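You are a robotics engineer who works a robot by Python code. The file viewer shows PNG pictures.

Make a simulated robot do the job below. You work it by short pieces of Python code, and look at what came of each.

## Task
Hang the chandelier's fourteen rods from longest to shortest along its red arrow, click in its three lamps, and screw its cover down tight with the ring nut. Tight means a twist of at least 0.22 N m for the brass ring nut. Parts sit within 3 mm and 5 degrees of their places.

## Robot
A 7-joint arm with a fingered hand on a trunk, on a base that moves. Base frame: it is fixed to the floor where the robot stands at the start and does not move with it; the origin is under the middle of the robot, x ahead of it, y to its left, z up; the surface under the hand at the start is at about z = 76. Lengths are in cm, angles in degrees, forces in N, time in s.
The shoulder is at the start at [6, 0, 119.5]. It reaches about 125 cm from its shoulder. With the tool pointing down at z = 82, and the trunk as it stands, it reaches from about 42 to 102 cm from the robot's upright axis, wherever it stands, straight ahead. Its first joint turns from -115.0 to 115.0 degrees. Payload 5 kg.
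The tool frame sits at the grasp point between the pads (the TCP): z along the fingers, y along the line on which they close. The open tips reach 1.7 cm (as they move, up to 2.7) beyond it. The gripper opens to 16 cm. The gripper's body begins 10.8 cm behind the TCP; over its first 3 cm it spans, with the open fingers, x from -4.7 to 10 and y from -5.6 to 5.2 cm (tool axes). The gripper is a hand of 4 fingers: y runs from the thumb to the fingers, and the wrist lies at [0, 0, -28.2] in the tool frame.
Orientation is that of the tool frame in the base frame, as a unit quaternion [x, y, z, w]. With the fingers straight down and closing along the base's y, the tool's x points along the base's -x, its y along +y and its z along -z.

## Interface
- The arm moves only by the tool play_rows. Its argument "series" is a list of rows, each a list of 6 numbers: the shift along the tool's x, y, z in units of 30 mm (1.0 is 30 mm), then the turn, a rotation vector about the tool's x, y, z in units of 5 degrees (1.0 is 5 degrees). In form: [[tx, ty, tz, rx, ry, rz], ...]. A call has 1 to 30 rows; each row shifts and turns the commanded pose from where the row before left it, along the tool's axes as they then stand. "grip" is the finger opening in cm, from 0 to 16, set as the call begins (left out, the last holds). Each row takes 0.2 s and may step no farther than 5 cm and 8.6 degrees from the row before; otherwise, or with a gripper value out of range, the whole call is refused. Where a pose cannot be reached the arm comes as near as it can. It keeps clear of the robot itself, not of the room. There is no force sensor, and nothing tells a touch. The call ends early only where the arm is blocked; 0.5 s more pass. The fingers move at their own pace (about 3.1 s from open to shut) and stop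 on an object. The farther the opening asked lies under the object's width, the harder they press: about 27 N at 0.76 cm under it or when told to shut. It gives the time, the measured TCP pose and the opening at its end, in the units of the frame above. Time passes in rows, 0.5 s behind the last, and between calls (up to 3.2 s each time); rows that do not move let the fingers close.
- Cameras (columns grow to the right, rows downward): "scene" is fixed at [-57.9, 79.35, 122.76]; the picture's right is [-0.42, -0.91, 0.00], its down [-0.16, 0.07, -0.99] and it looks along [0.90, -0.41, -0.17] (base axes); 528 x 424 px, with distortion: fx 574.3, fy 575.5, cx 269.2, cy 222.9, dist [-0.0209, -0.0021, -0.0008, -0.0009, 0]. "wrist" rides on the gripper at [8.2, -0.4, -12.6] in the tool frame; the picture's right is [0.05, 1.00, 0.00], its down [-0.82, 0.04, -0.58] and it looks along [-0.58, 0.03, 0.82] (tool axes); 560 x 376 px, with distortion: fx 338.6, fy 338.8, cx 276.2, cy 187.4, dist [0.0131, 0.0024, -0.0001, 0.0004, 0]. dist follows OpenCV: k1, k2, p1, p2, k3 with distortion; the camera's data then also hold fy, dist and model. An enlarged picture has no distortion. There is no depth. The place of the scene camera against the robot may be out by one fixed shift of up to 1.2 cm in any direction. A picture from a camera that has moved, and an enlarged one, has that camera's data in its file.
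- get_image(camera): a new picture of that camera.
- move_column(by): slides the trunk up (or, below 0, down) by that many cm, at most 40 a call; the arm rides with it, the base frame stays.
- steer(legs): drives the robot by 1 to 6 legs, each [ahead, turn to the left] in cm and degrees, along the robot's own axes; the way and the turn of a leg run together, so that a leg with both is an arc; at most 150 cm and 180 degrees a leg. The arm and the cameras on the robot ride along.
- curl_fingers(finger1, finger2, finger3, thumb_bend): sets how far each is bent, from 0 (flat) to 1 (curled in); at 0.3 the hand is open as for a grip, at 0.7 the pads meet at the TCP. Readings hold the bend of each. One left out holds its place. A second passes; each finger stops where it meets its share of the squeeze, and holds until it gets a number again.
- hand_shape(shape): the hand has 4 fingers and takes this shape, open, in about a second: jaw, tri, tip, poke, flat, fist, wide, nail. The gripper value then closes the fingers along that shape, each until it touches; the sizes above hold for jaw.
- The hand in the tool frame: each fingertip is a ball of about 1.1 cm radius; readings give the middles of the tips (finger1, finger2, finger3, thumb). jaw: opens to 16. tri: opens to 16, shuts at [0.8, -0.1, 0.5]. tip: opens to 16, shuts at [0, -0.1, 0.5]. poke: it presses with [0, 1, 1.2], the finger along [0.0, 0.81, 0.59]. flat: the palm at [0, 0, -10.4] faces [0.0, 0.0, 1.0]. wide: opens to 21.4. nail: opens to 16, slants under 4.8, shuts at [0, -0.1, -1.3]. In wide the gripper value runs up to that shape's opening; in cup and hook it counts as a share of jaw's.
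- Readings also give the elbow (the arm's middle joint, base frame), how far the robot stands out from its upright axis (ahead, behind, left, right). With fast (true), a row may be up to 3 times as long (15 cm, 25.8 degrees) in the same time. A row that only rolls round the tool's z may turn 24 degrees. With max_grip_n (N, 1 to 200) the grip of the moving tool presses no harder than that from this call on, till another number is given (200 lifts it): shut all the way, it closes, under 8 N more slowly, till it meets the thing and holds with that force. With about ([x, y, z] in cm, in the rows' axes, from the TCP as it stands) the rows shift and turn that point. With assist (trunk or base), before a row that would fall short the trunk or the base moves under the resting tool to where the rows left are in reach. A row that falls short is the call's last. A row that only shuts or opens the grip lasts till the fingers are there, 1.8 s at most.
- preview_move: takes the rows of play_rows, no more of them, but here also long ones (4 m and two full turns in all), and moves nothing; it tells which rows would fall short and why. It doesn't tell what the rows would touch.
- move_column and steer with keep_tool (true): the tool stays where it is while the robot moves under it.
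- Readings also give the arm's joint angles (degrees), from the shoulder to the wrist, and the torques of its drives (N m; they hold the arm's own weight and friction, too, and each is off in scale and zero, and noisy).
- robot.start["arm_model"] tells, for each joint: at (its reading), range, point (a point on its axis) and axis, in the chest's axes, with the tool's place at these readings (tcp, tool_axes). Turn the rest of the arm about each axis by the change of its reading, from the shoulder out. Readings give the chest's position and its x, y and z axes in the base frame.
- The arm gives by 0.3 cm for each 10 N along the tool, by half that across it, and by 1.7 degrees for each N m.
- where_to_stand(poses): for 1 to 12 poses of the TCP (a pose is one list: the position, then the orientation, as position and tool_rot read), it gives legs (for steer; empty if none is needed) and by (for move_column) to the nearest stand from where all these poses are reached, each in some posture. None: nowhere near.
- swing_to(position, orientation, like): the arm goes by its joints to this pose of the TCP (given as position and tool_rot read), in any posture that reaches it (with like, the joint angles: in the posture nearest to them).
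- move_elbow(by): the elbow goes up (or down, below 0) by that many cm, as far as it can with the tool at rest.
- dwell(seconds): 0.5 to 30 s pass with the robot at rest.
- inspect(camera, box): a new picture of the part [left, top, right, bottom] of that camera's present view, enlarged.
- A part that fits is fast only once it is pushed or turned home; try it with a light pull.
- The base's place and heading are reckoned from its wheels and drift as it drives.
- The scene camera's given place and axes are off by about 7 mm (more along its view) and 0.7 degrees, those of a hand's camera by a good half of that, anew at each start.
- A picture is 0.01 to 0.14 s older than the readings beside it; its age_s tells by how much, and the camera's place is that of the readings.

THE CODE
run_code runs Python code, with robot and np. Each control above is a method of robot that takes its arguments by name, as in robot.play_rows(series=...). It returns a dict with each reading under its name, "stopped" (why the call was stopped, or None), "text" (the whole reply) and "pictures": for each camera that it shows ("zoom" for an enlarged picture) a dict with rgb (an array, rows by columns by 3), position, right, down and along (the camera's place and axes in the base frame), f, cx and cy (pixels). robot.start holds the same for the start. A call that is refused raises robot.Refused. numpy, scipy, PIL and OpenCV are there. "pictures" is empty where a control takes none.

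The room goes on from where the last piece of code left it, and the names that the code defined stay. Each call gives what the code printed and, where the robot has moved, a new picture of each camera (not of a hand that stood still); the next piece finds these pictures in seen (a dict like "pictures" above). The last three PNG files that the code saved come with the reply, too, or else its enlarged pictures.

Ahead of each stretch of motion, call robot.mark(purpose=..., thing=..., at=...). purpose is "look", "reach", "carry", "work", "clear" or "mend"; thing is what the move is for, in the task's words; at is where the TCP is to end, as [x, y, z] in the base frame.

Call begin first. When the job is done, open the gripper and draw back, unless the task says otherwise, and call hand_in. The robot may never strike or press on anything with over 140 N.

Request:
begin()

```text
The code runs in /workdir/runs/start0.
time_s: 0.0
position: [72.09, -11.99, 123.2]
tool_rot: [0.001, 1.0, 0.0, 0.001]
grip_width: 16.01
shape: jaw
bend: [0.3, 0.3, 0.3, 0.3]
fingertips: [[3.03, 9.07, 0.73], [0.02, 9.02, 0.71], [-3.0, 8.97, 0.63], [-0.04, -9.12, 0.37]]
joint angles: [18.6, 22.2, 11.1, 89.7, -4.4, 68.6, -96.6]
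joint torques: [-0.83, -33.84, 2.09, -20.42, 0.7, 0.19, 0.17]
elbow: [27.73, -6.37, 164.0]
trunk travel left (down, up): [-55.0, 44.0]
robot x, y, heading: [-0.04, 0.23, -0.1]
stands out: [77.1, 31.0, 35.0, 35.0]
chest position: [-0.0, -0.03, 119.52]
chest axes: [[1.0, 0.0, -0.0001], [0.0, 1.0, 0.0], [0.0001, 0.0, 1.0]]
at 0 s; pictures: scene, wrist
```

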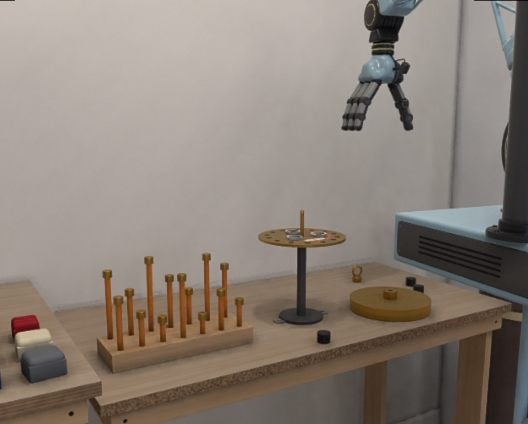

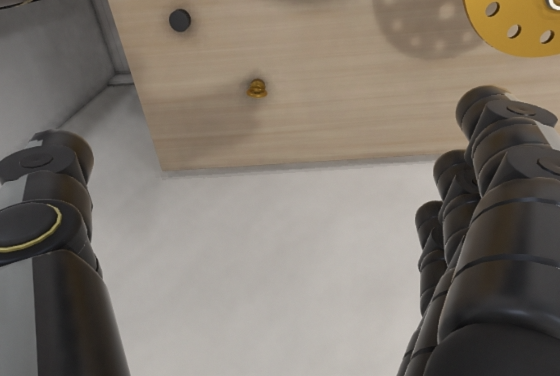

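```python
import json
print(robot.start.keys())
print(robot.start['arm_model'])
for k,v in robot.start['pictures'].items():
    print(k,{a:(b if a!='rgb' else b.shape) for a,b in v.items()})
r=robot.inspect(camera='scene',box=[250,195,355,280])
print(r['text'])
r=robot.inspect(camera='scene',box=[90,245,260,380])
r=robot.inspect(camera='scene',box=[300,250,440,355])
```

```text
dict_keys(['stopped', 'text', 'time_s', 'position', 'tool_rot', 'grip_width', 'shape', 'bend', 'fingertips', 'joint angles', 'joint torques', 'elbow', 'trunk travel left (down, up)', 'robot x, y, heading', 'stands out', 'chest position', 'chest axes', 'pictures', 'arm_model'])
{'at': [18.58, 22.18, 11.12, 89.67, -4.42, 68.56, -96.64], 'range': [[-112.0, 112.0], [-18.0, 155.0], [-147.0, 147.0], [2.0, 147.0], [-164.0, 164.0], [-115.0, 115.0], [-172.0, 172.0]], 'point': [[5.99, 0.0, -9.99], [5.99, 0.0, 0.01], [11.35, -1.8, 13.88], [27.83, -6.47, 44.64], [42.99, -8.57, 43.26], [71.97, -11.93, 31.83], [71.98, -11.92, 24.83]], 'axis': [[0.0001, 0.0, -1.0], [0.3186, 0.9479, 0.0], [0.3577, -0.1203, 0.926], [0.1433, 0.987, 0.0728], [0.9248, -0.1074, -0.365], [0.1158, 0.9933, 0.0011], [0.0007, 0.001, -1.0]], 'slides': [False, False, False, False, False, False, False], 'tcp': [71.99, -11.9, 3.66], 'tool_axes': [[-1.0, 0.0001, -0.0007], [0.0001, 1.0, 0.001], [0.0007, 0.001, -1.0]]}
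scene {'position': array([-57.9 ,  79.35, 122.76]), 'right': array([-0.4161, -0.9093,  0.    ]), 'down': array([-0.1551,  0.071 , -0.9853]), 'along': array([ 0.896 , -0.41  , -0.1705]), 'f': 574.3, 'cx': 269.2, 'cy': 222.9, 'fy': 575.5, 'dist': array([-0.0209, -0.0021, -0.0008, -0.0009,  0.    ]), 'model': 'radial', 'age_s': 0.083, 'rgb': (424, 528, 3)}
wrist {'position': array([ 63.85, -12.31, 135.81]), 'right': array([-0.0524,  0.9987,  0.001 ]), 'down': array([0.8158, 0.0422, 0.5767]), 'along': array([ 0.5759,  0.031 , -0.817 ]), 'f': 338.6, 'cx': 276.2, 'cy': 187.4, 'fy': 338.8, 'dist': array([ 0.0131,  0.0024, -0.0001,  0.0004,  0.    ]), 'model': 'radial', 'age_s': 0.045, 'rgb': (376, 560, 3)}
5.00 times; it has an f, cx and cy of its own
at 0 s; pictures: 002_zoom.png, 003_zoom.png, 004_zoom.png
```

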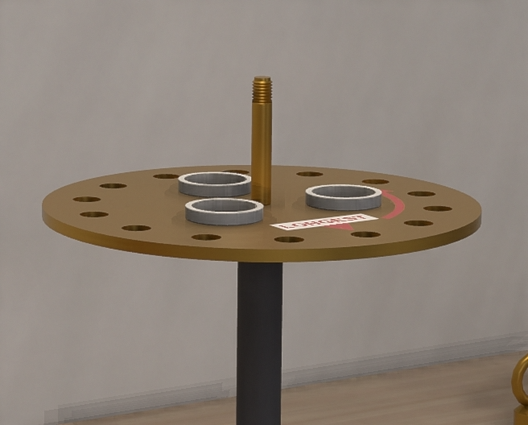

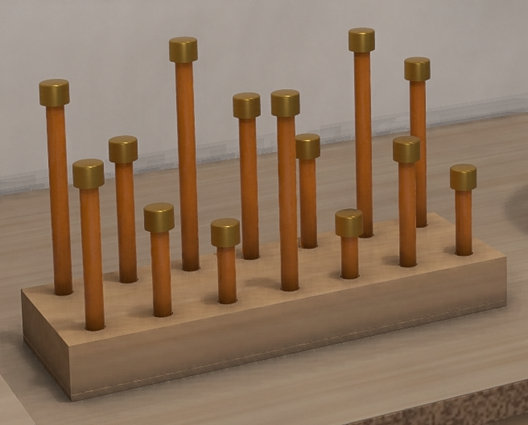

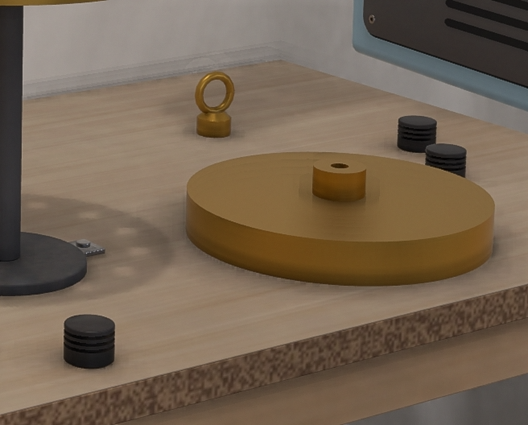

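```python
import numpy as np, cv2
from PIL import Image
from scipy.spatial.transform import Rotation as Rot
np.set_printoptions(precision=2,suppress=True,linewidth=150)
def K(p): return np.array([[p['f'],0,p['cx']],[0,p.get('fy',p['f']),p['cy']],[0,0,1.]])
def D(p):
    d=p.get('dist',None)
    return np.zeros(5) if d is None else np.array(d,float)
def Rm(p): return np.array([p['right'],p['down'],p['along']],float)
def ray(p,uv):
    n=cv2.undistortPoints(np.array([[uv]],float),K(p),D(p))[0,0]
    d=Rm(p).T@np.array([n[0],n[1],1.]); return np.array(p['position'],float),d/np.linalg.norm(d)
def onz(p,uv,z):
    o,d=ray(p,uv); return o+d*(z-o[2])/d[2]
def proj(p,X):
    X=np.atleast_2d(np.array(X,float)); Xc=(X-np.array(p['position']))@Rm(p).T
    uv,_=cv2.projectPoints(Xc,np.zeros(3),np.zeros(3),K(p),D(p)); return uv[:,0,:]
def tri(obs):
    A=np.zeros((3,3));b=np.zeros(3)
    for p,uv in obs:
        o,d=ray(p,uv);M=np.eye(3)-np.outer(d,d);A+=M;b+=M@o
    X=np.linalg.solve(A,b)
    return X,[proj(p,X)[0]-np.array(uv) for p,uv in obs]
def save(name,rgb,s=1):
    im=Image.fromarray(np.asarray(rgb).astype(np.uint8))
    if s!=1: im=im.resize((int(im.width*s),int(im.height*s)),Image.BICUBIC)
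    im.save(name)
Z={}
def zoom(name,cam,box):
    r=robot.inspect(camera=cam,box=box); Z[name]=r['pictures']['zoom']; return Z[name]
S0=robot.start['pictures']['scene'];W0=robot.start['pictures']['wrist']
a=zoom('plate','scene',[258,200,346,268]);print({k:v for k,v in a.items() if k!='rgb'},a['rgb'].shape)
save('a.png',a['rgb'],2)
b=zoom('w0plate','wrist',[440,0,560,80]);save('b.png',b['rgb'],1.5)
c=zoom('w0nut','wrist',[160,0,300,110]);save('c.png',c['rgb'],1.5)
```

```text
{'position': array([-57.9 ,  79.35, 122.76]), 'right': array([-0.42, -0.91,  0.  ]), 'down': array([-0.16,  0.07, -0.99]), 'along': array([ 0.9 , -0.41, -0.17]), 'f': 3444.9, 'cx': 66.9, 'cy': 145.8, 'age_s': 0.083} (425, 528, 3)
at 0 s; pictures: a.png, b.png, c.png
```

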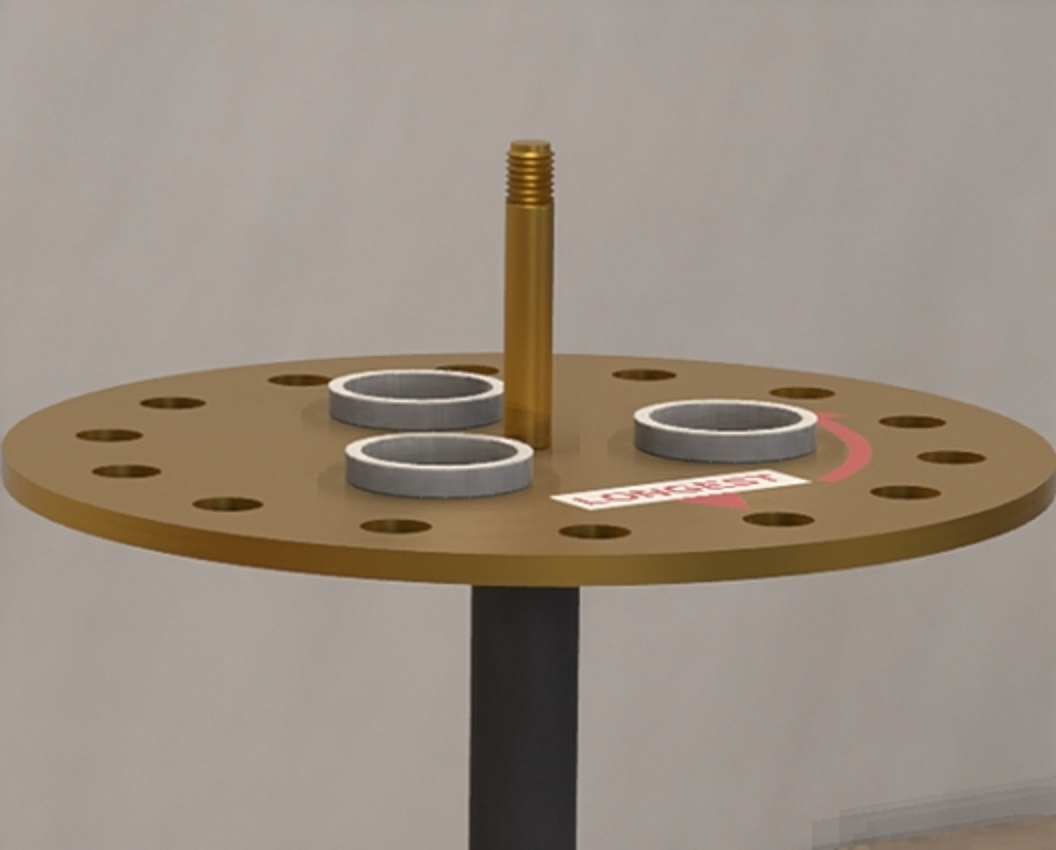

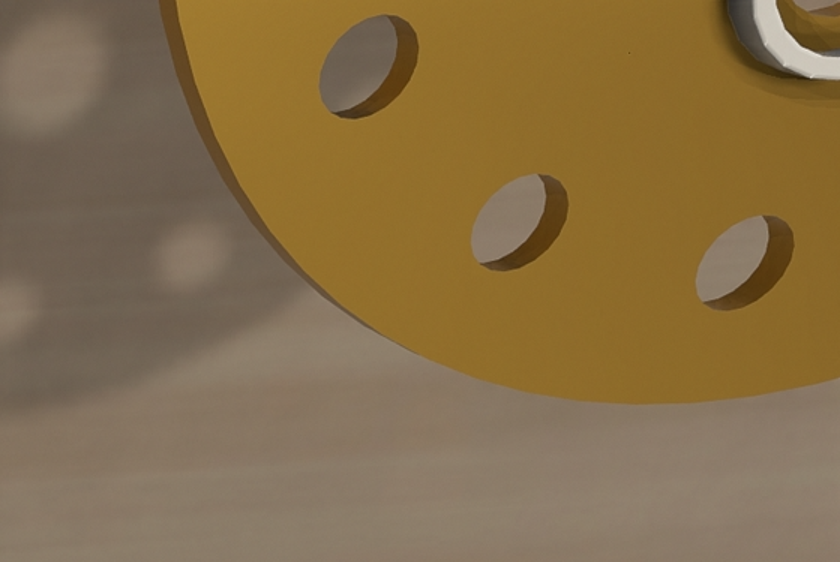

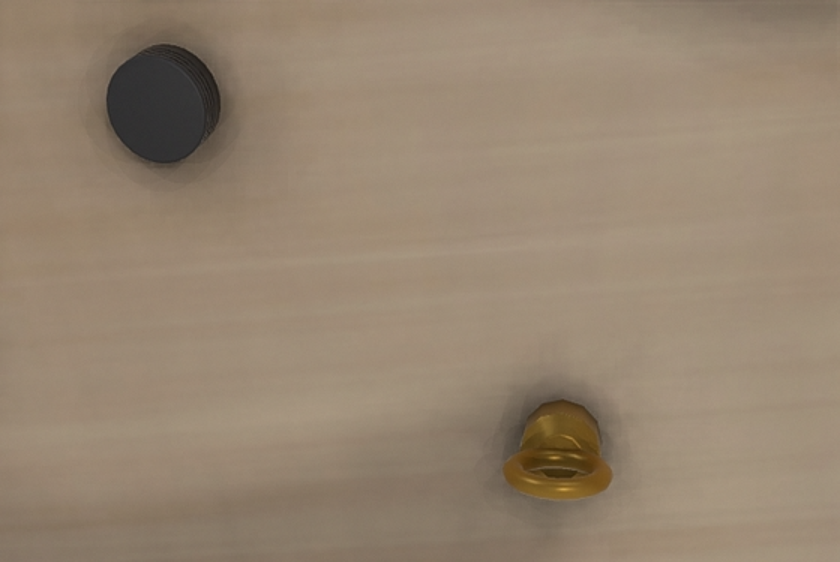

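```python
for n,uv in dict(nut=(356.8,281),stand=(301,318),lampA=(323.6,340),lampB=(411,286),lampC=(418.5,294),cover=(390.5,311),rack1=(114,373),rack2=(253,342),rack3=(97,355),tabFR=(508,305),tabFL=(102,404)).items():
    print(n,onz(S0,uv,76))
print('wrist lamp',onz(W0,(179,20),78.5),'nut',onz(W0,(257,85),77))
print(tri([(S0,(410.6,279.5)),(W0,(179.3,20.5))]))
print(tri([(S0,(418,287)),(W0,(179.3,20.5))]))
print(tri([(S0,(357,265.5)),(W0,(257.5,93))]))
P=Z['plate']
H=[(777,519),(905,492),(951,457),(912,422),(801,393),(643,374),(467,371),(300,380),(173,403),(108,435),(126,471),(228,504),(395,526),(594,531)]
H=np.array(H)/2
for z in (96,97,98,99):
    pts=np.array([onz(P,h,z) for h in H]);c=pts.mean(0);print(z,c,np.linalg.norm(pts-c,axis=1))
    Wp=Z['w0plate']
    print([onz(Wp,np.array(u)/1.5,z) for u in [(368,66),(519,222),(745,262)]])
    print(pts[3:8])
```

```text
nut [ 83.49 -14.43  76.  ]
stand [60.89 16.44 76.  ]
lampA [45.97 18.68 76.  ]
lampB [ 72.23 -25.84  76.  ]
lampC [ 64.89 -22.65  76.  ]
cover [56.07 -6.64 76.  ]
rack1 [47.78 63.51 76.  ]
rack2 [51.37 33.22 76.  ]
rack3 [58.03 65.19 76.  ]
tabFR [ 46.99 -37.57  76.  ]
tabFL [36.07 67.52 76.  ]
wrist lamp [ 73.72 -26.64  78.5 ] nut [ 83.59 -14.58  77.  ]
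(array([ 73.95, -26.92,  77.41]), [array([-0.17, -0.05]), array([-0.27, -0.18])])
(array([ 73.76, -28.34,  74.97]), [array([-3.67,  0.02]), array([-5.8 , -4.66])])
(array([ 83.62, -14.37,  80.79]), [array([-0.17, -0.09]), array([-0.24, -0.19])])
96 [62.82 15.4  96.  ] [8.47 8.51 8.51 8.46 8.4  8.49 8.36 8.49 8.49 8.52 8.47 8.43 8.44 8.41]
[array([68.05, 10.51, 96.  ]), array([70.04, 13.73, 96.  ]), array([70.42, 17.51, 96.  ])]
[[61.8   7.   96.  ]
 [65.55  7.46 96.  ]
 [68.85  9.42 96.  ]
 [70.72 12.67 96.  ]
 [71.26 16.37 96.  ]]
97 [58.31 17.79 97.  ] [8.16 8.19 8.19 8.14 8.08 8.17 8.05 8.18 8.17 8.2  8.15 8.11 8.12 8.1 ]
[array([67.94,  9.93, 97.  ]), array([69.88, 13.08, 97.  ]), array([70.25, 16.77, 97.  ])]
[[57.33  9.71 97.  ]
 [60.93 10.15 97.  ]
 [64.11 12.03 97.  ]
 [65.92 15.16 97.  ]
 [66.44 18.72 97.  ]]
98 [53.8  20.18 98.  ] [7.84 7.87 7.87 7.83 7.77 7.86 7.73 7.86 7.85 7.88 7.84 7.8  7.81 7.78]
[array([67.84,  9.36, 98.  ]), array([69.73, 12.42, 98.  ]), array([70.09, 16.02, 98.  ])]
[[52.85 12.41 98.  ]
 [56.32 12.83 98.  ]
 [59.38 14.65 98.  ]
 [61.11 17.65 98.  ]
 [61.61 21.08 98.  ]]
99 [49.29 22.57 99.  ] [7.52 7.56 7.55 7.51 7.46 7.54 7.42 7.54 7.54 7.57 7.52 7.48 7.49 7.47]
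[array([67.73,  8.79, 99.  ]), array([69.57, 11.77, 99.  ]), array([69.92, 15.27, 99.  ])]
[[48.38 15.11 99.  ]
 [51.71 15.52 99.  ]
 [54.64 17.26 99.  ]
 [56.3  20.14 99.  ]
 [56.78 23.43 99.  ]]
at 0 s; pictures: none, as the robot has not moved
```

```python
def mosaic(name,cam,box,tile=(88,70)):
    # stitched undistorted 6x picture from several zooms
    l,t,r,b=box; tiles=[]
    y=t
    while y<b:
        x=l
        while x<r:
            tiles.append(robot.inspect(camera=cam,box=[x,y,x+tile[0],y+tile[1]])['pictures']['zoom']); x+=tile[0]-4
        y+=tile[1]-4
    f=tiles[0]['f']; 
    x0=min(-q['cx'] for q in tiles);y0=min(-q['cy'] for q in tiles)
    x1=max(q['rgb'].shape[1]-q['cx'] for q in tiles);y1=max(q['rgb'].shape[0]-q['cy'] for q in tiles)
    W,Hh=int(x1-x0),int(y1-y0);out=np.zeros((Hh,W,3),np.uint8)
    for q in tiles:
        s=f/q['f'];M=np.array([[s,0,-q['cx']*s-x0],[0,s,-q['cy']*s-y0]])
        w=cv2.warpAffine(q['rgb'],M,(W,Hh),flags=cv2.INTER_CUBIC,borderMode=cv2.BORDER_REPLICATE)
        m=cv2.warpAffine(np.full(q['rgb'].shape[:2],255,np.uint8),M,(W,Hh),flags=cv2.INTER_NEAREST)>0
        out[m]=w[m]
    p=dict(tiles[0]);p.update(rgb=out,cx=-x0,cy=-y0,f=f);Z[name]=p;return p
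m=mosaic('rack0','scene',[92,246,258,376]);print(m['rgb'].shape,m['f'],m['cx'],m['cy'])
save('a.png',m['rgb'])
m2=mosaic('right0','scene',[270,196,436,350]);save('b.png',m2['rgb']);print(m2['rgb'].shape)
```

```text
(820, 1030, 3) 3431.7 1061.0 -134.9
(1214, 1030, 3)
at 0 s; pictures: a.png, b.png
```

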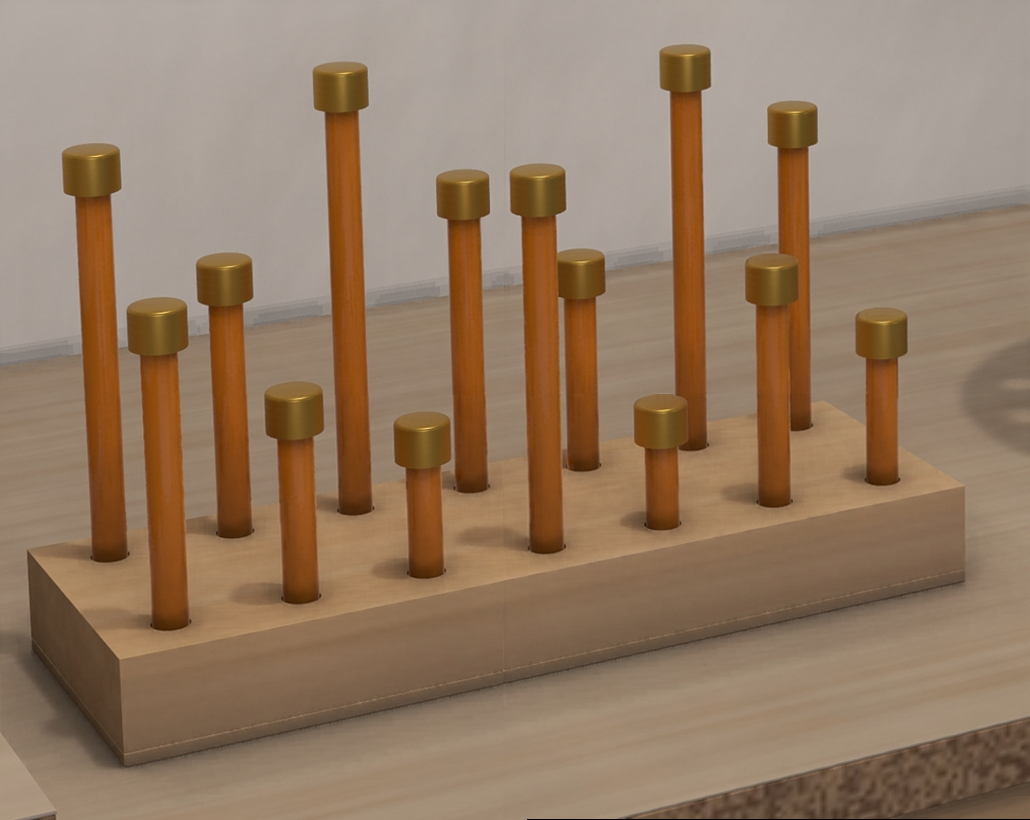

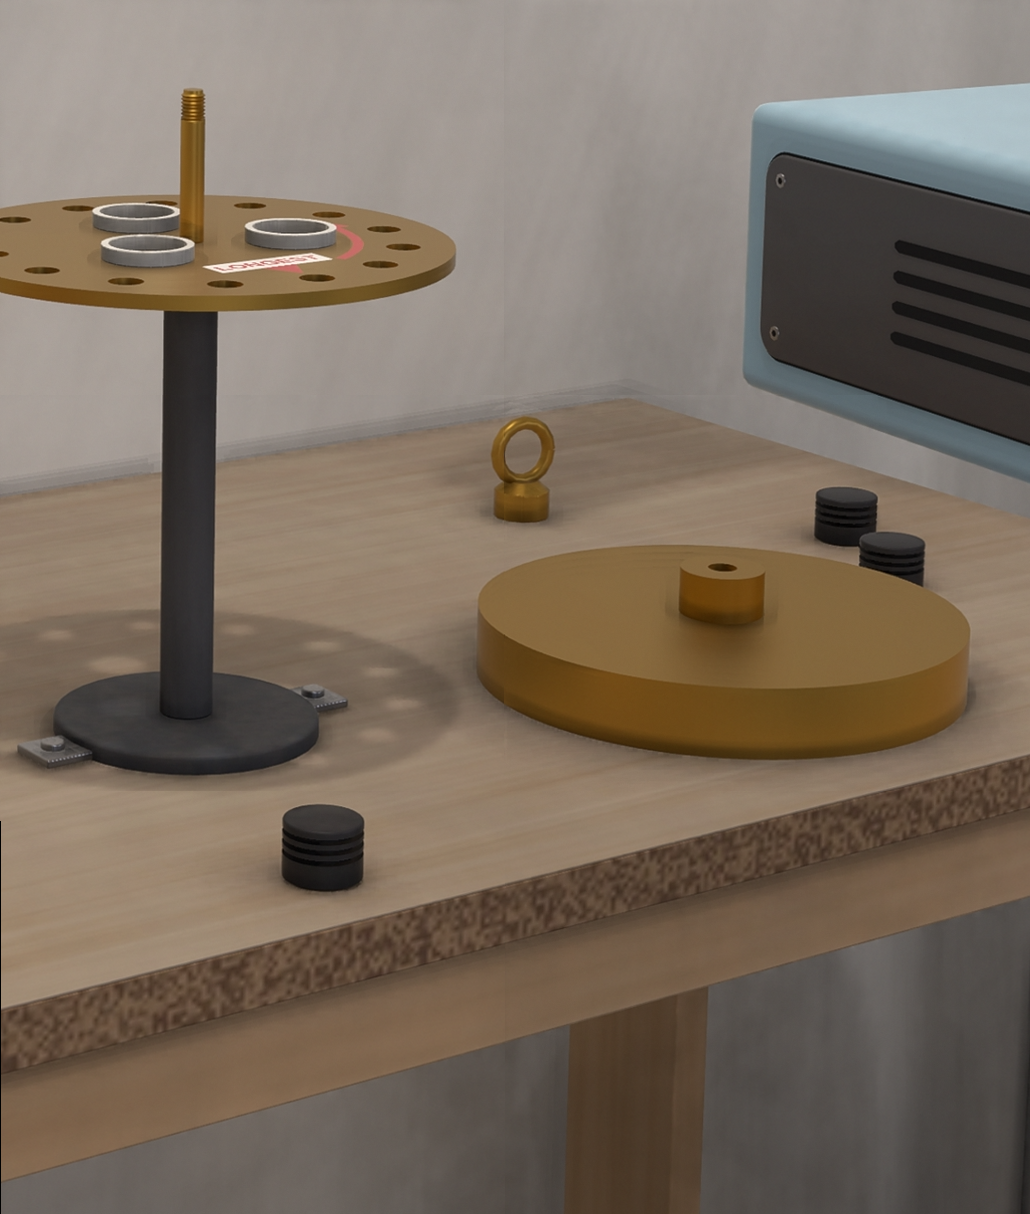

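```python
RK=dict(B1=((91,149),(110,556)),B2=((224,258),(235,533)),B3=((340,67),(356,509)),B4=((462,175),(471,487)),B5=((580,254),(583,466)),B6=((685,49),(692,445)),B7=((792,106),(796,426)),
F1=((157,304),(170,624)),F2=((294,388),(301,597)),F3=((422,418),(426,572)),F4=((538,170),(547,547)),F5=((661,400),(662,524)),F6=((772,259),(774,501)),F7=((881,314),(882,480)))
m=Z['rack0']
def height(p,base,uv):
    o,d=ray(p,uv);t=((base-o)[:2]@d[:2])/(d[:2]@d[:2]);X=o+t*d;return X
out={}
for k,(t,h) in RK.items():
    b=onz(m,h,79.0);X=height(m,b,t);out[k]=(b,X)
for k in sorted(out,key=lambda k:-out[k][1][2]): print(k,out[k][0],out[k][1],round(out[k][1][2]-79,2))
b=onz(m,(124,766),76);print(b,height(m,b,(120,659)))
b=onz(m,(965,580),76);print(b,height(m,b,(965,486)))
```

```text
B3 [59.37 53.51 79.  ] [59.37 53.5  95.26] 16.26
B6 [60.85 40.36 79.  ] [60.85 40.34 94.35] 15.35
B1 [58.37 62.3  79.  ] [58.36 62.26 93.48] 14.48
F4 [52.91 48.32 79.  ] [52.9  48.29 92.53] 13.53
B7 [61.26 36.03 79.  ] [61.25 36.02 91.64] 12.64
B4 [59.87 49.16 79.  ] [59.87 49.14 90.75] 11.75
F1 [51.36 61.52 79.  ] [51.35 61.46 89.9 ] 10.9
B2 [58.78 57.93 79.  ] [58.78 57.9  89.02] 10.02
F6 [53.9  39.59 79.  ] [53.88 39.54 88.05] 9.05
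B5 [60.33 44.79 79.  ] [60.31 44.71 87.15] 8.15
F2 [51.9  57.11 79.  ] [51.89 57.06 86.29] 7.29
F7 [54.31 35.24 79.  ] [54.3  35.22 85.33] 6.33
F3 [52.37 52.74 79.  ] [52.36 52.7  84.49] 5.49
F5 [53.37 43.99 79.  ] [53.36 43.94 83.58] 4.58
[47.67 63.76 76.  ] [47.66 63.72 79.59]
[51.03 33.34 76.  ] [51.02 33.32 79.57]
at 0 s; pictures: none, as the robot has not moved
```

```python
ORDER=['B3','B6','B1','F4','B7','B4','F1','B2','F6','B5','F2','F7','F3','F5']
R0=Rot.from_quat([0,1,0,0])
def yawR(psi): return Rot.from_euler('z',psi,degrees=True)*R0
def yawof(R): return (R*R0.inv()).as_euler('zyx',degrees=True)
class St: pass
st=St(); st.p=np.array([72.04,-11.95,123.2]); st.R=R0; st.last=robot.start; st.log=[]
def pose(r): return np.array(r['position'],float),Rot.from_quat(r['tool_rot'])
def rows_from(poses,p0=None,Rs=None):
    p=st.p.copy() if p0 is None else p0; R=st.R if Rs is None else Rs; rows=[]
    for q,Q in poses:
        rows.append([float(x) for x in np.r_[R.inv().apply(q-p)/3,(R.inv()*Q).as_rotvec(degrees=True)/5]]);p,R=np.array(q),Q
    return rows
def dense(wps,blend):
    # wps: list of positions; corners are rounded by quadratic blends
    pts=[np.array(wps[0],float)]
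    for i in range(1,len(wps)-1):
        a,b,c=[np.array(w,float) for w in wps[i-1:i+2]]
        bl=blend[i-1] if hasattr(blend,'__len__') else blend
        la,lc=np.linalg.norm(b-a),np.linalg.norm(c-b)
        if la<1e-6 or lc<1e-6: continue
        ra=min(bl,la*(0.5 if i>1 else 1));rc=min(bl,lc*(0.5 if i<len(wps)-2 else 1))
        s=b+(a-b)/la*ra;e=b+(c-b)/lc*rc
        pts+=list(np.linspace(pts[-1],s,40)[1:])
        for t in np.linspace(0,1,40)[1:]: pts.append((1-t)**2*s+2*t*(1-t)*b+t*t*e)
    pts+=list(np.linspace(pts[-1],np.array(wps[-1],float),40)[1:])
    return np.array(pts)
def plan(wps,R=None,v=4.0,acc=1.2,blend=4,turn=(0,1),wmax=8.0,v0=None,v1=None,slow0=None,slow1=None):
    # v cm per row; slow0/slow1=(length, speed) slow stretches at both ends; turn = part of the way in which the tool turns
    R=st.R if R is None else R
    pts=dense([st.p]+list(wps),blend);s=np.r_[0,np.cumsum(np.linalg.norm(np.diff(pts,axis=0),axis=1))];L=s[-1]
    rv=(R*st.R.inv()).as_rotvec(degrees=True);ang=np.linalg.norm(rv)
    if L<1e-6:
        n=max(1,int(np.ceil(ang/wmax)));return [(st.p.copy(),Rot.from_rotvec(rv*(i+1)/n,degrees=True)*st.R) for i in range(n)]
    g=np.linspace(0,L,2001);u=np.clip((g/L-turn[0])/(turn[1]-turn[0]),0,1);u=0.5*u+0.5*u*u*(3-2*u)
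    vl=np.full_like(g,v);du=np.gradient(u,g)*ang;vl=np.minimum(vl,wmax/np.maximum(du,1e-9))
    if slow0: vl[g<=slow0[0]]=np.minimum(vl[g<=slow0[0]],slow0[1])
    if slow1: vl[g>=L-slow1[0]]=np.minimum(vl[g>=L-slow1[0]],slow1[1])
    vl[0]=min(vl[0],v0 or 0.3);vl[-1]=min(vl[-1],v1 or 0.2);ds=g[1]
    for i in range(1,len(g)): vl[i]=min(vl[i],np.sqrt(vl[i-1]**2+2*acc*ds))
    for i in range(len(g)-2,-1,-1): vl[i]=min(vl[i],np.sqrt(vl[i+1]**2+2*acc*ds))
    T=np.r_[0,np.cumsum(ds/(0.5*(vl[1:]+vl[:-1])))];n=max(1,int(np.ceil(T[-1])))
    res=[]
    for t in np.linspace(0,T[-1],n+1)[1:]:
        x=np.interp(t,T,g);res.append((np.array([np.interp(x,s,pts[:,j]) for j in range(3)]),Rot.from_rotvec(rv*np.interp(x,g,u),degrees=True)*st.R))
    return res
def report(r):
    p,R=pose(r);e=(R*st.R.inv()).as_rotvec(degrees=True)
    print('t',r['time_s'],'pos',p,'err',p-st.p,'roterr',e,'yaw %.1f'%yawof(R)[0],'grip',r['grip_width'],'stopped',r['stopped'])
def play(poses,quiet=False,**kw):
    for i in range(0,len(poses),30):
        ch=poses[i:i+30];r=robot.play_rows(series=rows_from(ch),**kw)
        st.p,st.R=np.array(ch[-1][0]),ch[-1][1];st.last=r;st.log.append((st.p.copy(),st.R,pose(r)))
        if r['stopped']:
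            print(r['text']);raise RuntimeError('stopped')
    if not quiet: report(r)
    return r
def hold(n=1,**kw): return play([(st.p.copy(),st.R)]*n,**kw)
ps=plan([[56,13,119]],yawR(0))
print(len(ps),robot.preview_move(series=rows_from(ps))['text'])
robot.mark(purpose='reach',thing='longest rod',at=[58.5,53,95.5])
r=robot.hand_shape(shape='tip');print(r['text'])
r=play(ps,grip=3.4);print(r['text'])
```

```text
11 every row is in reach
fingertips at the last pose, as now bent (base frame): [[53.0, 22.1, 118.3], [56.0, 22.1, 118.3], [59.0, 22.1, 118.3], [56.0, 3.9, 118.6]]
time_s: 0.9
position: [72.09, -11.99, 123.2]
tool_rot: [0.001, 1.0, 0.0, 0.001]
grip_width: 16.01
shape: tip
bend: [0.06, 0.3, 0.06, 0.25]
fingertips: [[2.97, 11.72, -0.91], [0.02, 9.02, 0.71], [-3.0, 11.76, -0.91], [0.01, -9.35, 0.4]]
joint angles: [18.6, 22.2, 11.1, 89.7, -4.4, 68.6, -96.6]
joint torques: [-0.66, -33.83, 1.53, -20.26, 0.56, 0.01, 0.35]
elbow: [27.73, -6.37, 164.0]
trunk travel left (down, up): [-55.0, 44.0]
robot x, y, heading: [-0.04, 0.23, -0.1]
stands out: [77.1, 31.0, 35.0, 35.0]
chest position: [-0.0, -0.03, 119.52]
chest axes: [[1.0, 0.0, -0.0001], [0.0, 1.0, 0.0], [0.0001, 0.0, 1.0]]
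t 3.6 pos [ 55.94  13.21 118.97] err [-0.06  0.21 -0.03] roterr [ 0.   -0.23 -0.11] yaw -0.1 grip 3.55 stopped None
time_s: 3.6
position: [55.94, 13.21, 118.97]
tool_rot: [0.001, 1.0, 0.0, 0.002]
grip_width: 3.55
shape: tip
bend: [0.02, 0.64, 0.02, 0.59]
fingertips: [[3.04, 12.18, -1.33], [0.06, 2.26, 0.5], [-2.98, 12.21, -1.26], [-0.03, -3.34, 0.41]]
joint angles: [3.2, 7.6, 19.4, 115.7, -3.0, 57.1, -72.3]
joint torques: [0.52, -21.24, 0.8, -18.52, 0.78, 0.25, 0.12]
elbow: [16.73, 0.64, 168.3]
joints allow a turn about the tool's z of: [250.0, -100.0]
trunk travel left (down, up): [-55.0, 44.0]
robot x, y, heading: [-0.04, 0.23, -0.1]
stands out: [62.1, 31.0, 35.0, 35.0]
chest position: [-0.0, -0.02, 119.52]
chest axes: [[1.0, 0.0, -0.0001], [0.0, 1.0, 0.0], [0.0001, 0.0, 1.0]]
at 4 s; pictures: scene, wrist
```

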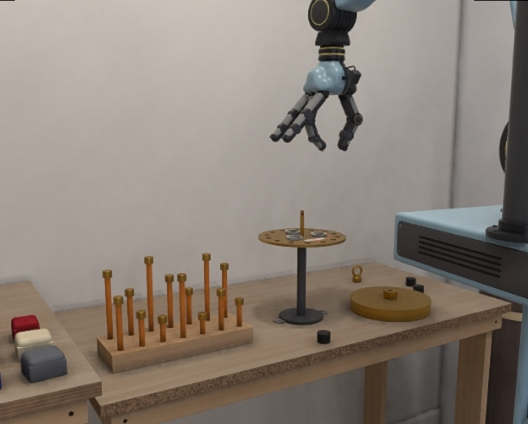

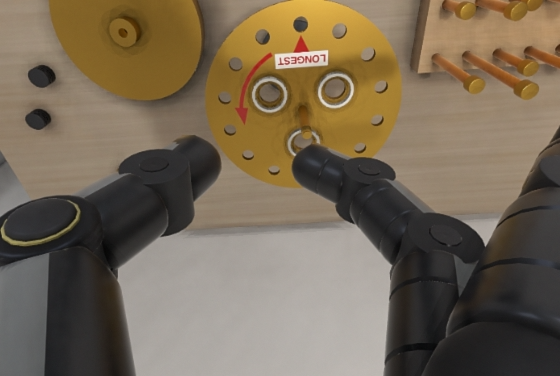

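```python
V={}
def snap(name,box=None):
    r=robot.get_image(camera='wrist');V[name]=dict(pic=r['pictures']['wrist'],read=st.last,cmd=(st.p.copy(),st.R));return r
r=snap('v1');print(r.keys());print(r['text'])
m=mosaic('v1plate','wrist',[200,0,410,190],tile=(93,63));print(m['rgb'].shape,m['f']);save('a.png',m['rgb'])
m=mosaic('v1left','wrist',[15,0,200,135],tile=(93,63));save('b.png',m['rgb'])
m=mosaic('s1hand','scene',[262,60,400,160]);save('c.png',m['rgb'])
m=mosaic('v1rack','wrist',[380,0,555,110],tile=(93,63))
```

```text
dict_keys(['stopped', 'text', 'taken', 'pictures'])
taken
(1434, 1620, 3) 2035.9
Traceback (most recent call last):
  File "code7", line 9, in <module>
    m=mosaic('v1rack','wrist',[380,0,555,110],tile=(93,63))
  File "code4", line 9, in mosaic
    tiles.append(robot.inspect(camera=cam,box=[x,y,x+tile[0],y+tile[1]])['pictures']['zoom']); x+=tile[0]-4
                 ~~~~~~~~~~~~~^^^^^^^^^^^^^^^^^^^^^^^^^^^^^^^^^^^^^^^^^^
Refused: 562 is not a number from 0 to 560
at 4 s; pictures: a.png, b.png, c.png
```

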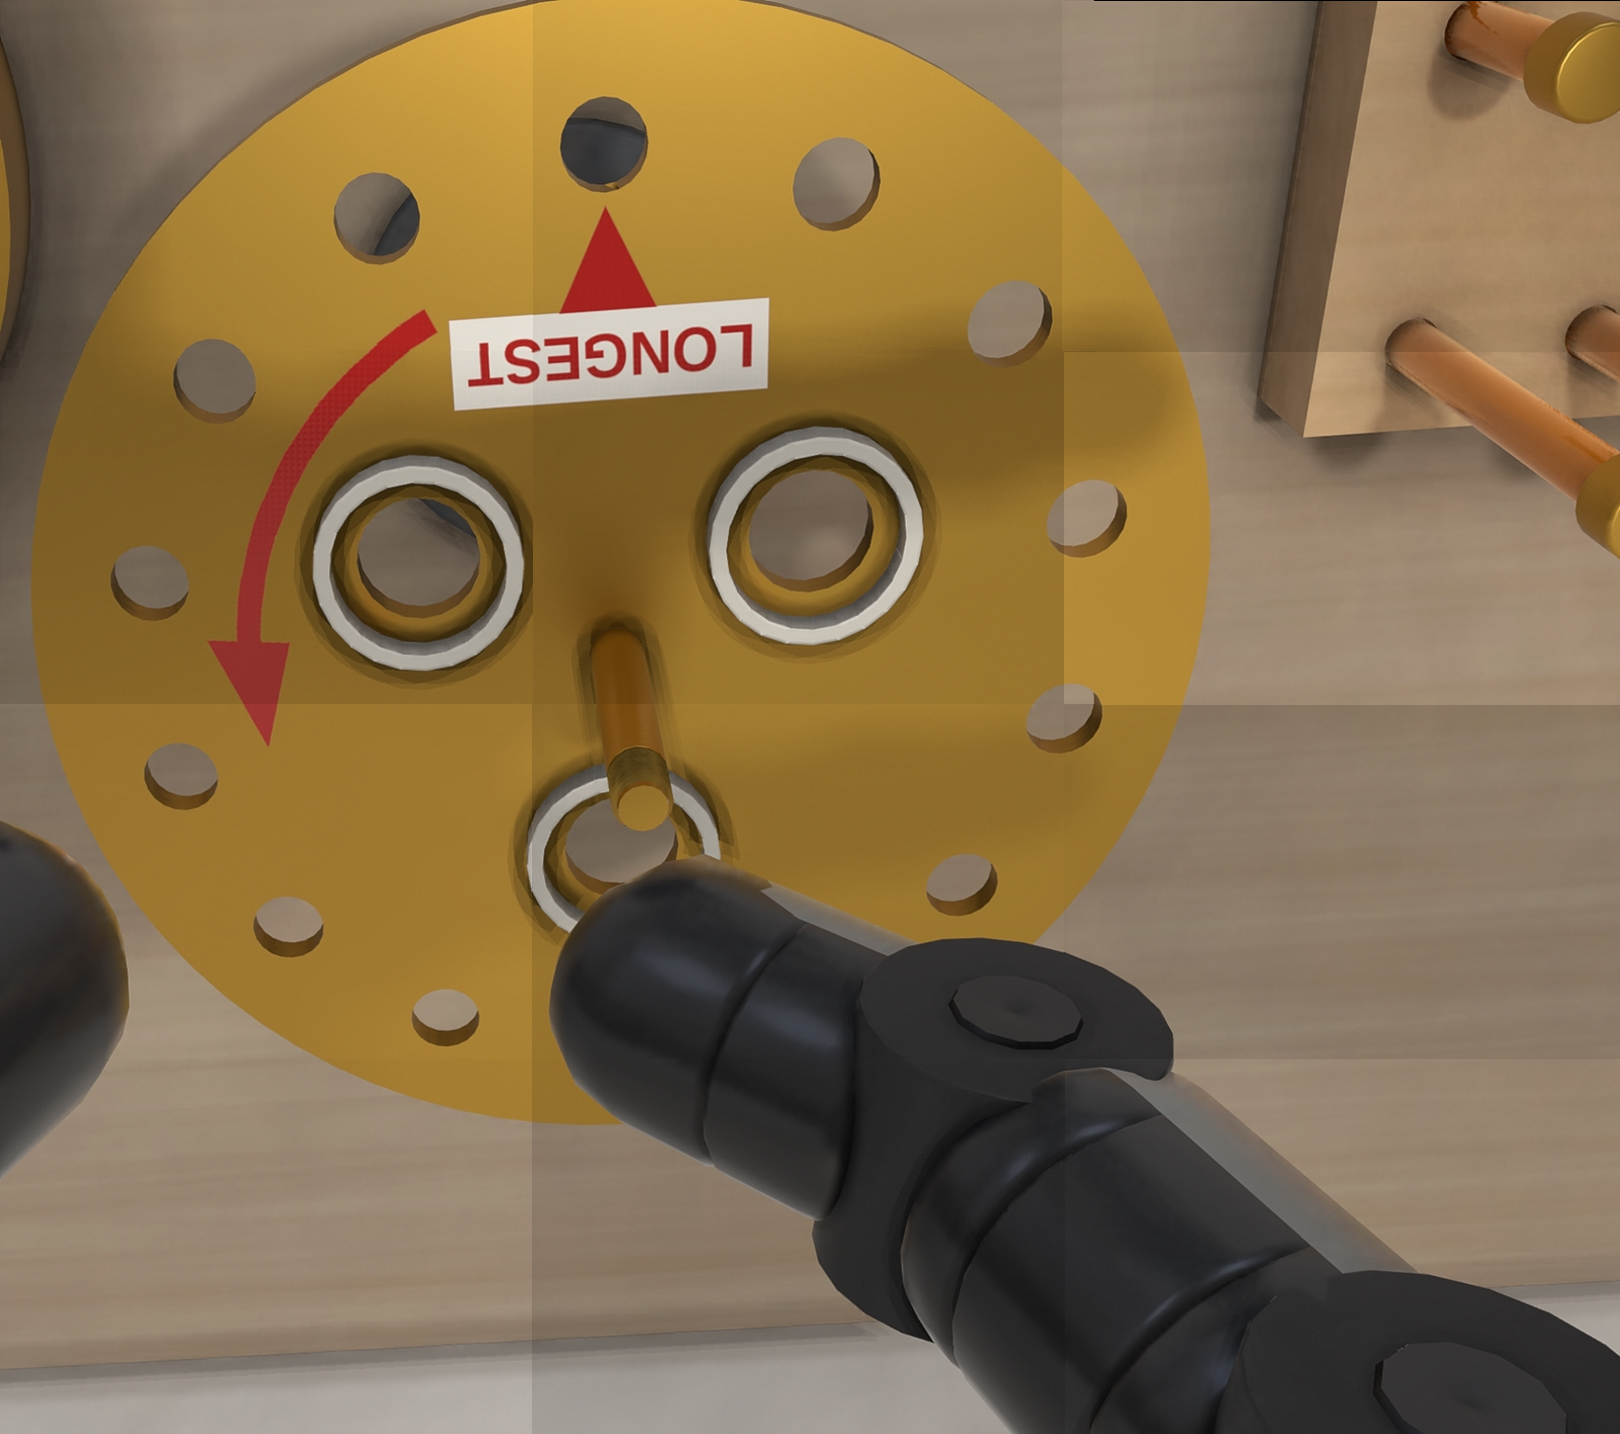

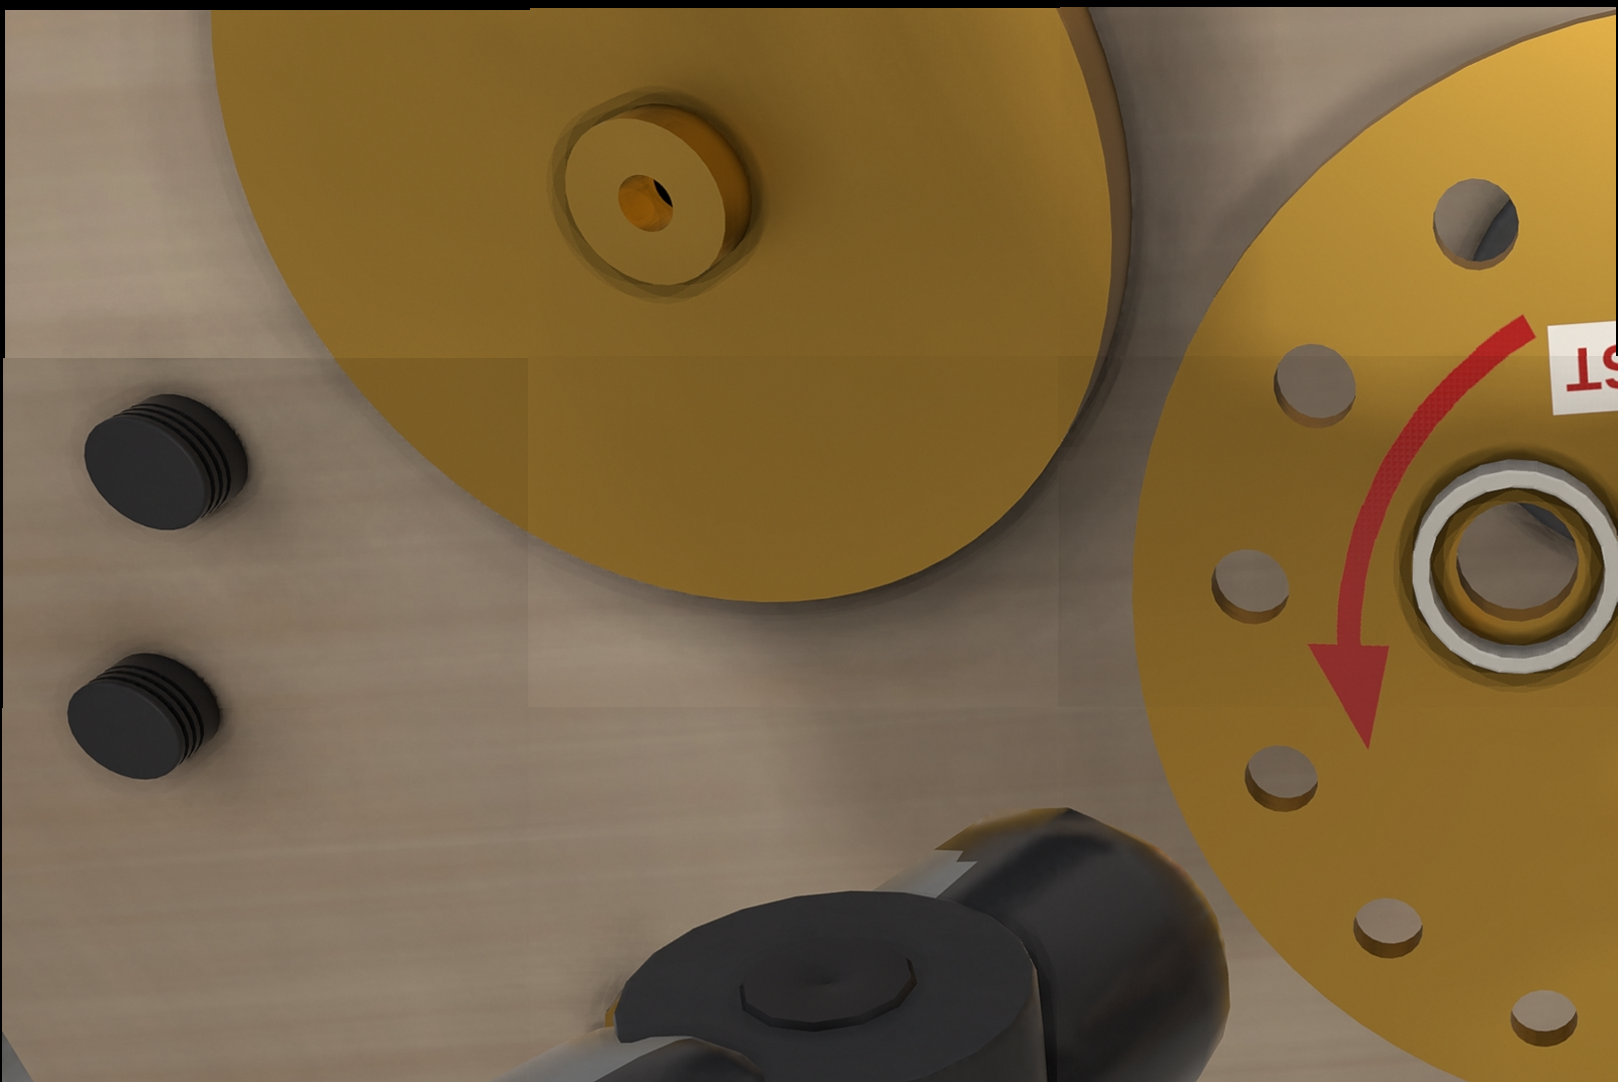

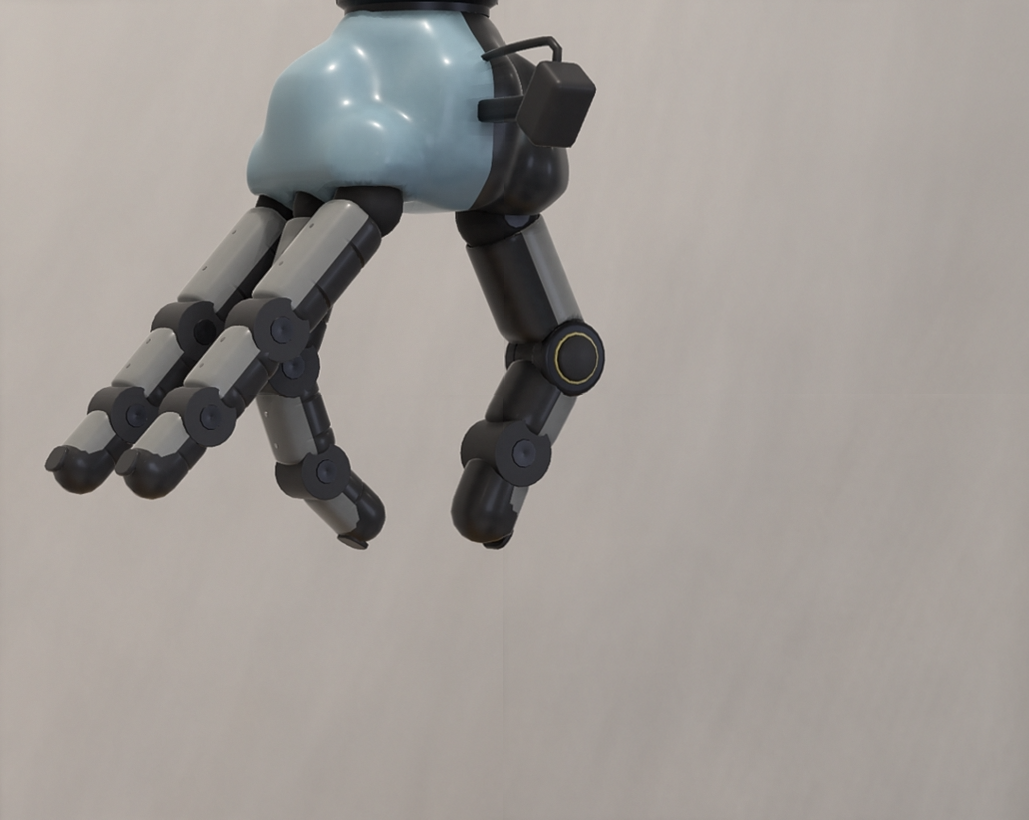

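```python
SZ={'wrist':(560,376),'scene':(528,424)}
TL={'wrist':(93,62),'scene':(88,70)}
def mosaic(name,cam,box,mult=1):
    tile=(int(TL[cam][0]*mult),int(TL[cam][1]*mult));Wc,Hc=SZ[cam]
    l,t,r,b=[int(round(x)) for x in box];l=max(l,0);t=max(t,0);r=min(r,Wc);b=min(b,Hc)
    def starts(a,b,w,M):
        if b-a<=w: return [int(np.clip((a+b-w)//2,0,M-w))]
        n=int(np.ceil((b-a-w)/(w-6)))+1;return [int(x) for x in np.linspace(a,b-w,n)]
    tiles=[robot.inspect(camera=cam,box=[x,y,x+tile[0],y+tile[1]])['pictures']['zoom'] for y in starts(t,b,tile[1],Hc) for x in starts(l,r,tile[0],Wc)]
    if len(tiles)==1: p=dict(tiles[0])
    else:
        f=tiles[0]['f']
        x0=min(-q['cx']*f/q['f'] for q in tiles);y0=min(-q['cy']*f/q['f'] for q in tiles)
        x1=max((q['rgb'].shape[1]-q['cx'])*f/q['f'] for q in tiles);y1=max((q['rgb'].shape[0]-q['cy'])*f/q['f'] for q in tiles)
        W,Hh=int(x1-x0),int(y1-y0);acc=np.zeros((Hh,W,3),np.float32);ws=np.zeros((Hh,W),np.float32)
        for q in tiles:
            s=f/q['f'];M=np.array([[s,0,-q['cx']*s-x0],[0,s,-q['cy']*s-y0]]);h,w=q['rgb'].shape[:2]
            im=cv2.warpAffine(q['rgb'].astype(np.float32),M,(W,Hh),flags=cv2.INTER_CUBIC,borderMode=cv2.BORDER_REPLICATE)
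            wy=np.minimum(np.arange(h)+1,np.arange(h)[::-1]+1);wx=np.minimum(np.arange(w)+1,np.arange(w)[::-1]+1)
            wt=cv2.warpAffine(np.outer(np.minimum(wy,40),np.minimum(wx,40)).astype(np.float32),M,(W,Hh))
            ov=(wt>1)&(ws>1)
            if ov.sum()>200: im*=np.median((acc[ov].sum(1)/ws[ov]+1)/(im[ov].sum(1)+1))
            acc+=im*wt[...,None];ws+=wt
        out=np.clip(acc/np.maximum(ws,1e-6)[...,None],0,255).astype(np.uint8)
        p=dict(tiles[0]);p.update(rgb=out,cx=-x0,cy=-y0,f=f)
    p['cam']=cam;p['view']=len(st.log) if cam=='wrist' else 's';p['cmd']=(st.p.copy(),st.R);p['read']=st.last
    Z[name]=p;return p
from scipy.ndimage import map_coordinates,gaussian_filter,gaussian_filter1d
from scipy.optimize import least_squares
def onzN(p,uvs,z):
    n=cv2.undistortPoints(np.asarray(uvs,float).reshape(-1,1,2),K(p),D(p))[:,0];d=np.c_[n,np.ones(len(n))]@Rm(p);o=np.array(p['position'],float)
    return o+d*((z-o[2])/d[:,2])[:,None]
def fitcirc(p,C,r,win=(10,5,3),arc=None,fixr=False,draw=None,n=90):
    # refine a horizontal circle on the picture's edges; gives its centre (on the same plane), radius and rms in px
    C=np.array(C,float);img=p['rgb'].astype(np.float32)
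    th=np.linspace(0,2*np.pi,n,endpoint=False) if arc is None else np.radians(np.linspace(arc[0],arc[1],n))
    U=np.c_[np.cos(th),np.sin(th),0*th];T=np.c_[-np.sin(th),np.cos(th),0*th]
    for w in win:
        uv=proj(p,C+r*U);t=proj(p,C+r*U+0.01*T)-uv;t/=np.linalg.norm(t,axis=1)[:,None];nn=np.c_[t[:,1],-t[:,0]]
        s=np.arange(-w-3,w+3.01,0.25);P=uv[:,None]+s[None,:,None]*nn[:,None]
        prof=sum(np.stack([map_coordinates(img[...,c],[(P+k*t[:,None])[...,1],(P+k*t[:,None])[...,0]],order=1,mode='nearest') for c in range(3)],-1) for k in (-1,0,1))/3
        g=np.linalg.norm(gaussian_filter1d(prof,4,axis=1,order=1),axis=2)*4;g=g*np.exp(-0.5*(s/(1.2*w))**2)[None];g[:,np.abs(s)>w]=0
        j=g.argmax(1);gm=g.max(1);E=P[np.arange(len(j)),j]
        ok=(gm>1.0)&(E[:,0]>2)&(E[:,1]>2)&(E[:,0]<img.shape[1]-3)&(E[:,1]<img.shape[0]-3)
        X=onzN(p,E[ok],C[2]);sc=np.abs(((proj(p,C+(r+0.01)*U)-uv)*nn).sum(1))[ok]/0.01
        fun=lambda x:(np.linalg.norm(X[:,:2]-x[:2],axis=1)-(r if fixr else x[2]))*sc
        res=least_squares(fun,[C[0],C[1]] if fixr else [C[0],C[1],r],loss='cauchy',f_scale=max(0.7,w/5));C[:2]=res.x[:2]
        if not fixr:r=res.x[2]
    e=np.abs(res.fun)
    if draw is not None:
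        for q in proj(p,C+r*U)[::2]: cv2.circle(draw,(int(round(q[0])),int(round(q[1]))),1,(0,255,0),-1)
        q=proj(p,C)[0];cv2.drawMarker(draw,(int(round(q[0])),int(round(q[1]))),(0,0,255),cv2.MARKER_CROSS,8,1)
    return C,r,float(np.median(e)),float((e<1.5).sum()/n)
m=mosaic('v1plate','wrist',[200,0,410,190]);mosaic('v1left','wrist',[15,0,200,135]);mr=mosaic('v1rack','wrist',[405,0,560,110]);mosaic('v1tips','wrist',[165,125,350,200])
save('b.png',mr['rgb'])
old=dict(m);
# first guesses from the earlier mosaic (same view), through raw picture pixels
raw=V['v1']['pic']
hs={0:(300.7,24),1:(262.7,36.5),2:(235.7,63.5),3:(225,97),4:(230,129.5),5:(248,154.5),6:(274.3,169.7),9:(360.3,147.5),10:(377.5,119.7),11:(381,86.3),12:(368.3,53.8),13:(339.3,30.6)}
dr=m['rgb'].copy();HV={}
for k,uv in hs.items():
    HV[k]=fitcirc(m,onz(raw,uv,96.3),0.7,draw=dr);print(k,HV[k])
SV=[fitcirc(m,onz(raw,uv,97.0),1.85,draw=dr) for uv in [(269.7,94),(336,89.3)]];print(SV)
save('a.png',dr,0.7)
```

```text
0 (array([53.81, 15.46, 96.3 ]), np.float64(0.6897350865245699), 0.12764492138938588, 1.0)
1 (array([55.09, 11.9 , 96.3 ]), np.float64(0.691395758290286), 0.11859033552459951, 1.0)
2 (array([57.78,  9.26, 96.3 ]), np.float64(0.6929372467403565), 0.12129349419174806, 1.0)
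3 (array([61.24,  8.09, 96.3 ]), np.float64(0.5889725781467235), 0.9838908061933322, 0.6555555555555556)
4 (array([65.09,  8.51, 96.3 ]), np.float64(0.6915495002262841), 0.09663817499627168, 1.0)
5 (array([68.26, 10.54, 96.3 ]), np.float64(0.6901575222724724), 0.10952548337454873, 0.9777777777777777)
6 (array([70.22, 13.76, 96.3 ]), np.float64(0.6889845333305311), 0.10673306530894905, 0.9777777777777777)
9 (array([66.63, 23.69, 96.3 ]), np.float64(0.6892340087572616), 0.10307129045058516, 1.0)
10 (array([63.07, 24.91, 96.3 ]), np.float64(0.6891600576284327), 0.08718572100400762, 0.9777777777777777)
11 (array([59.33, 24.46, 96.3 ]), np.float64(0.6906238318957211), 0.11914010266460741, 0.9777777777777777)
12 (array([56.17, 22.42, 96.3 ]), np.float64(0.6913515549905035), 0.09916669014115326, 0.9777777777777777)
13 (array([54.19, 19.21, 96.3 ]), np.float64(0.6906020030760194), 0.12029867185350288, 1.0)
[(array([60.62, 12.82, 97.  ]), np.float64(1.8309039033724475), 0.20207817620363402, 1.0), (array([59.78, 19.65, 97.  ]), np.float64(1.8287063110487576), 0.23566845232375216, 1.0)]
at 4 s; pictures: b.png, a.png
```

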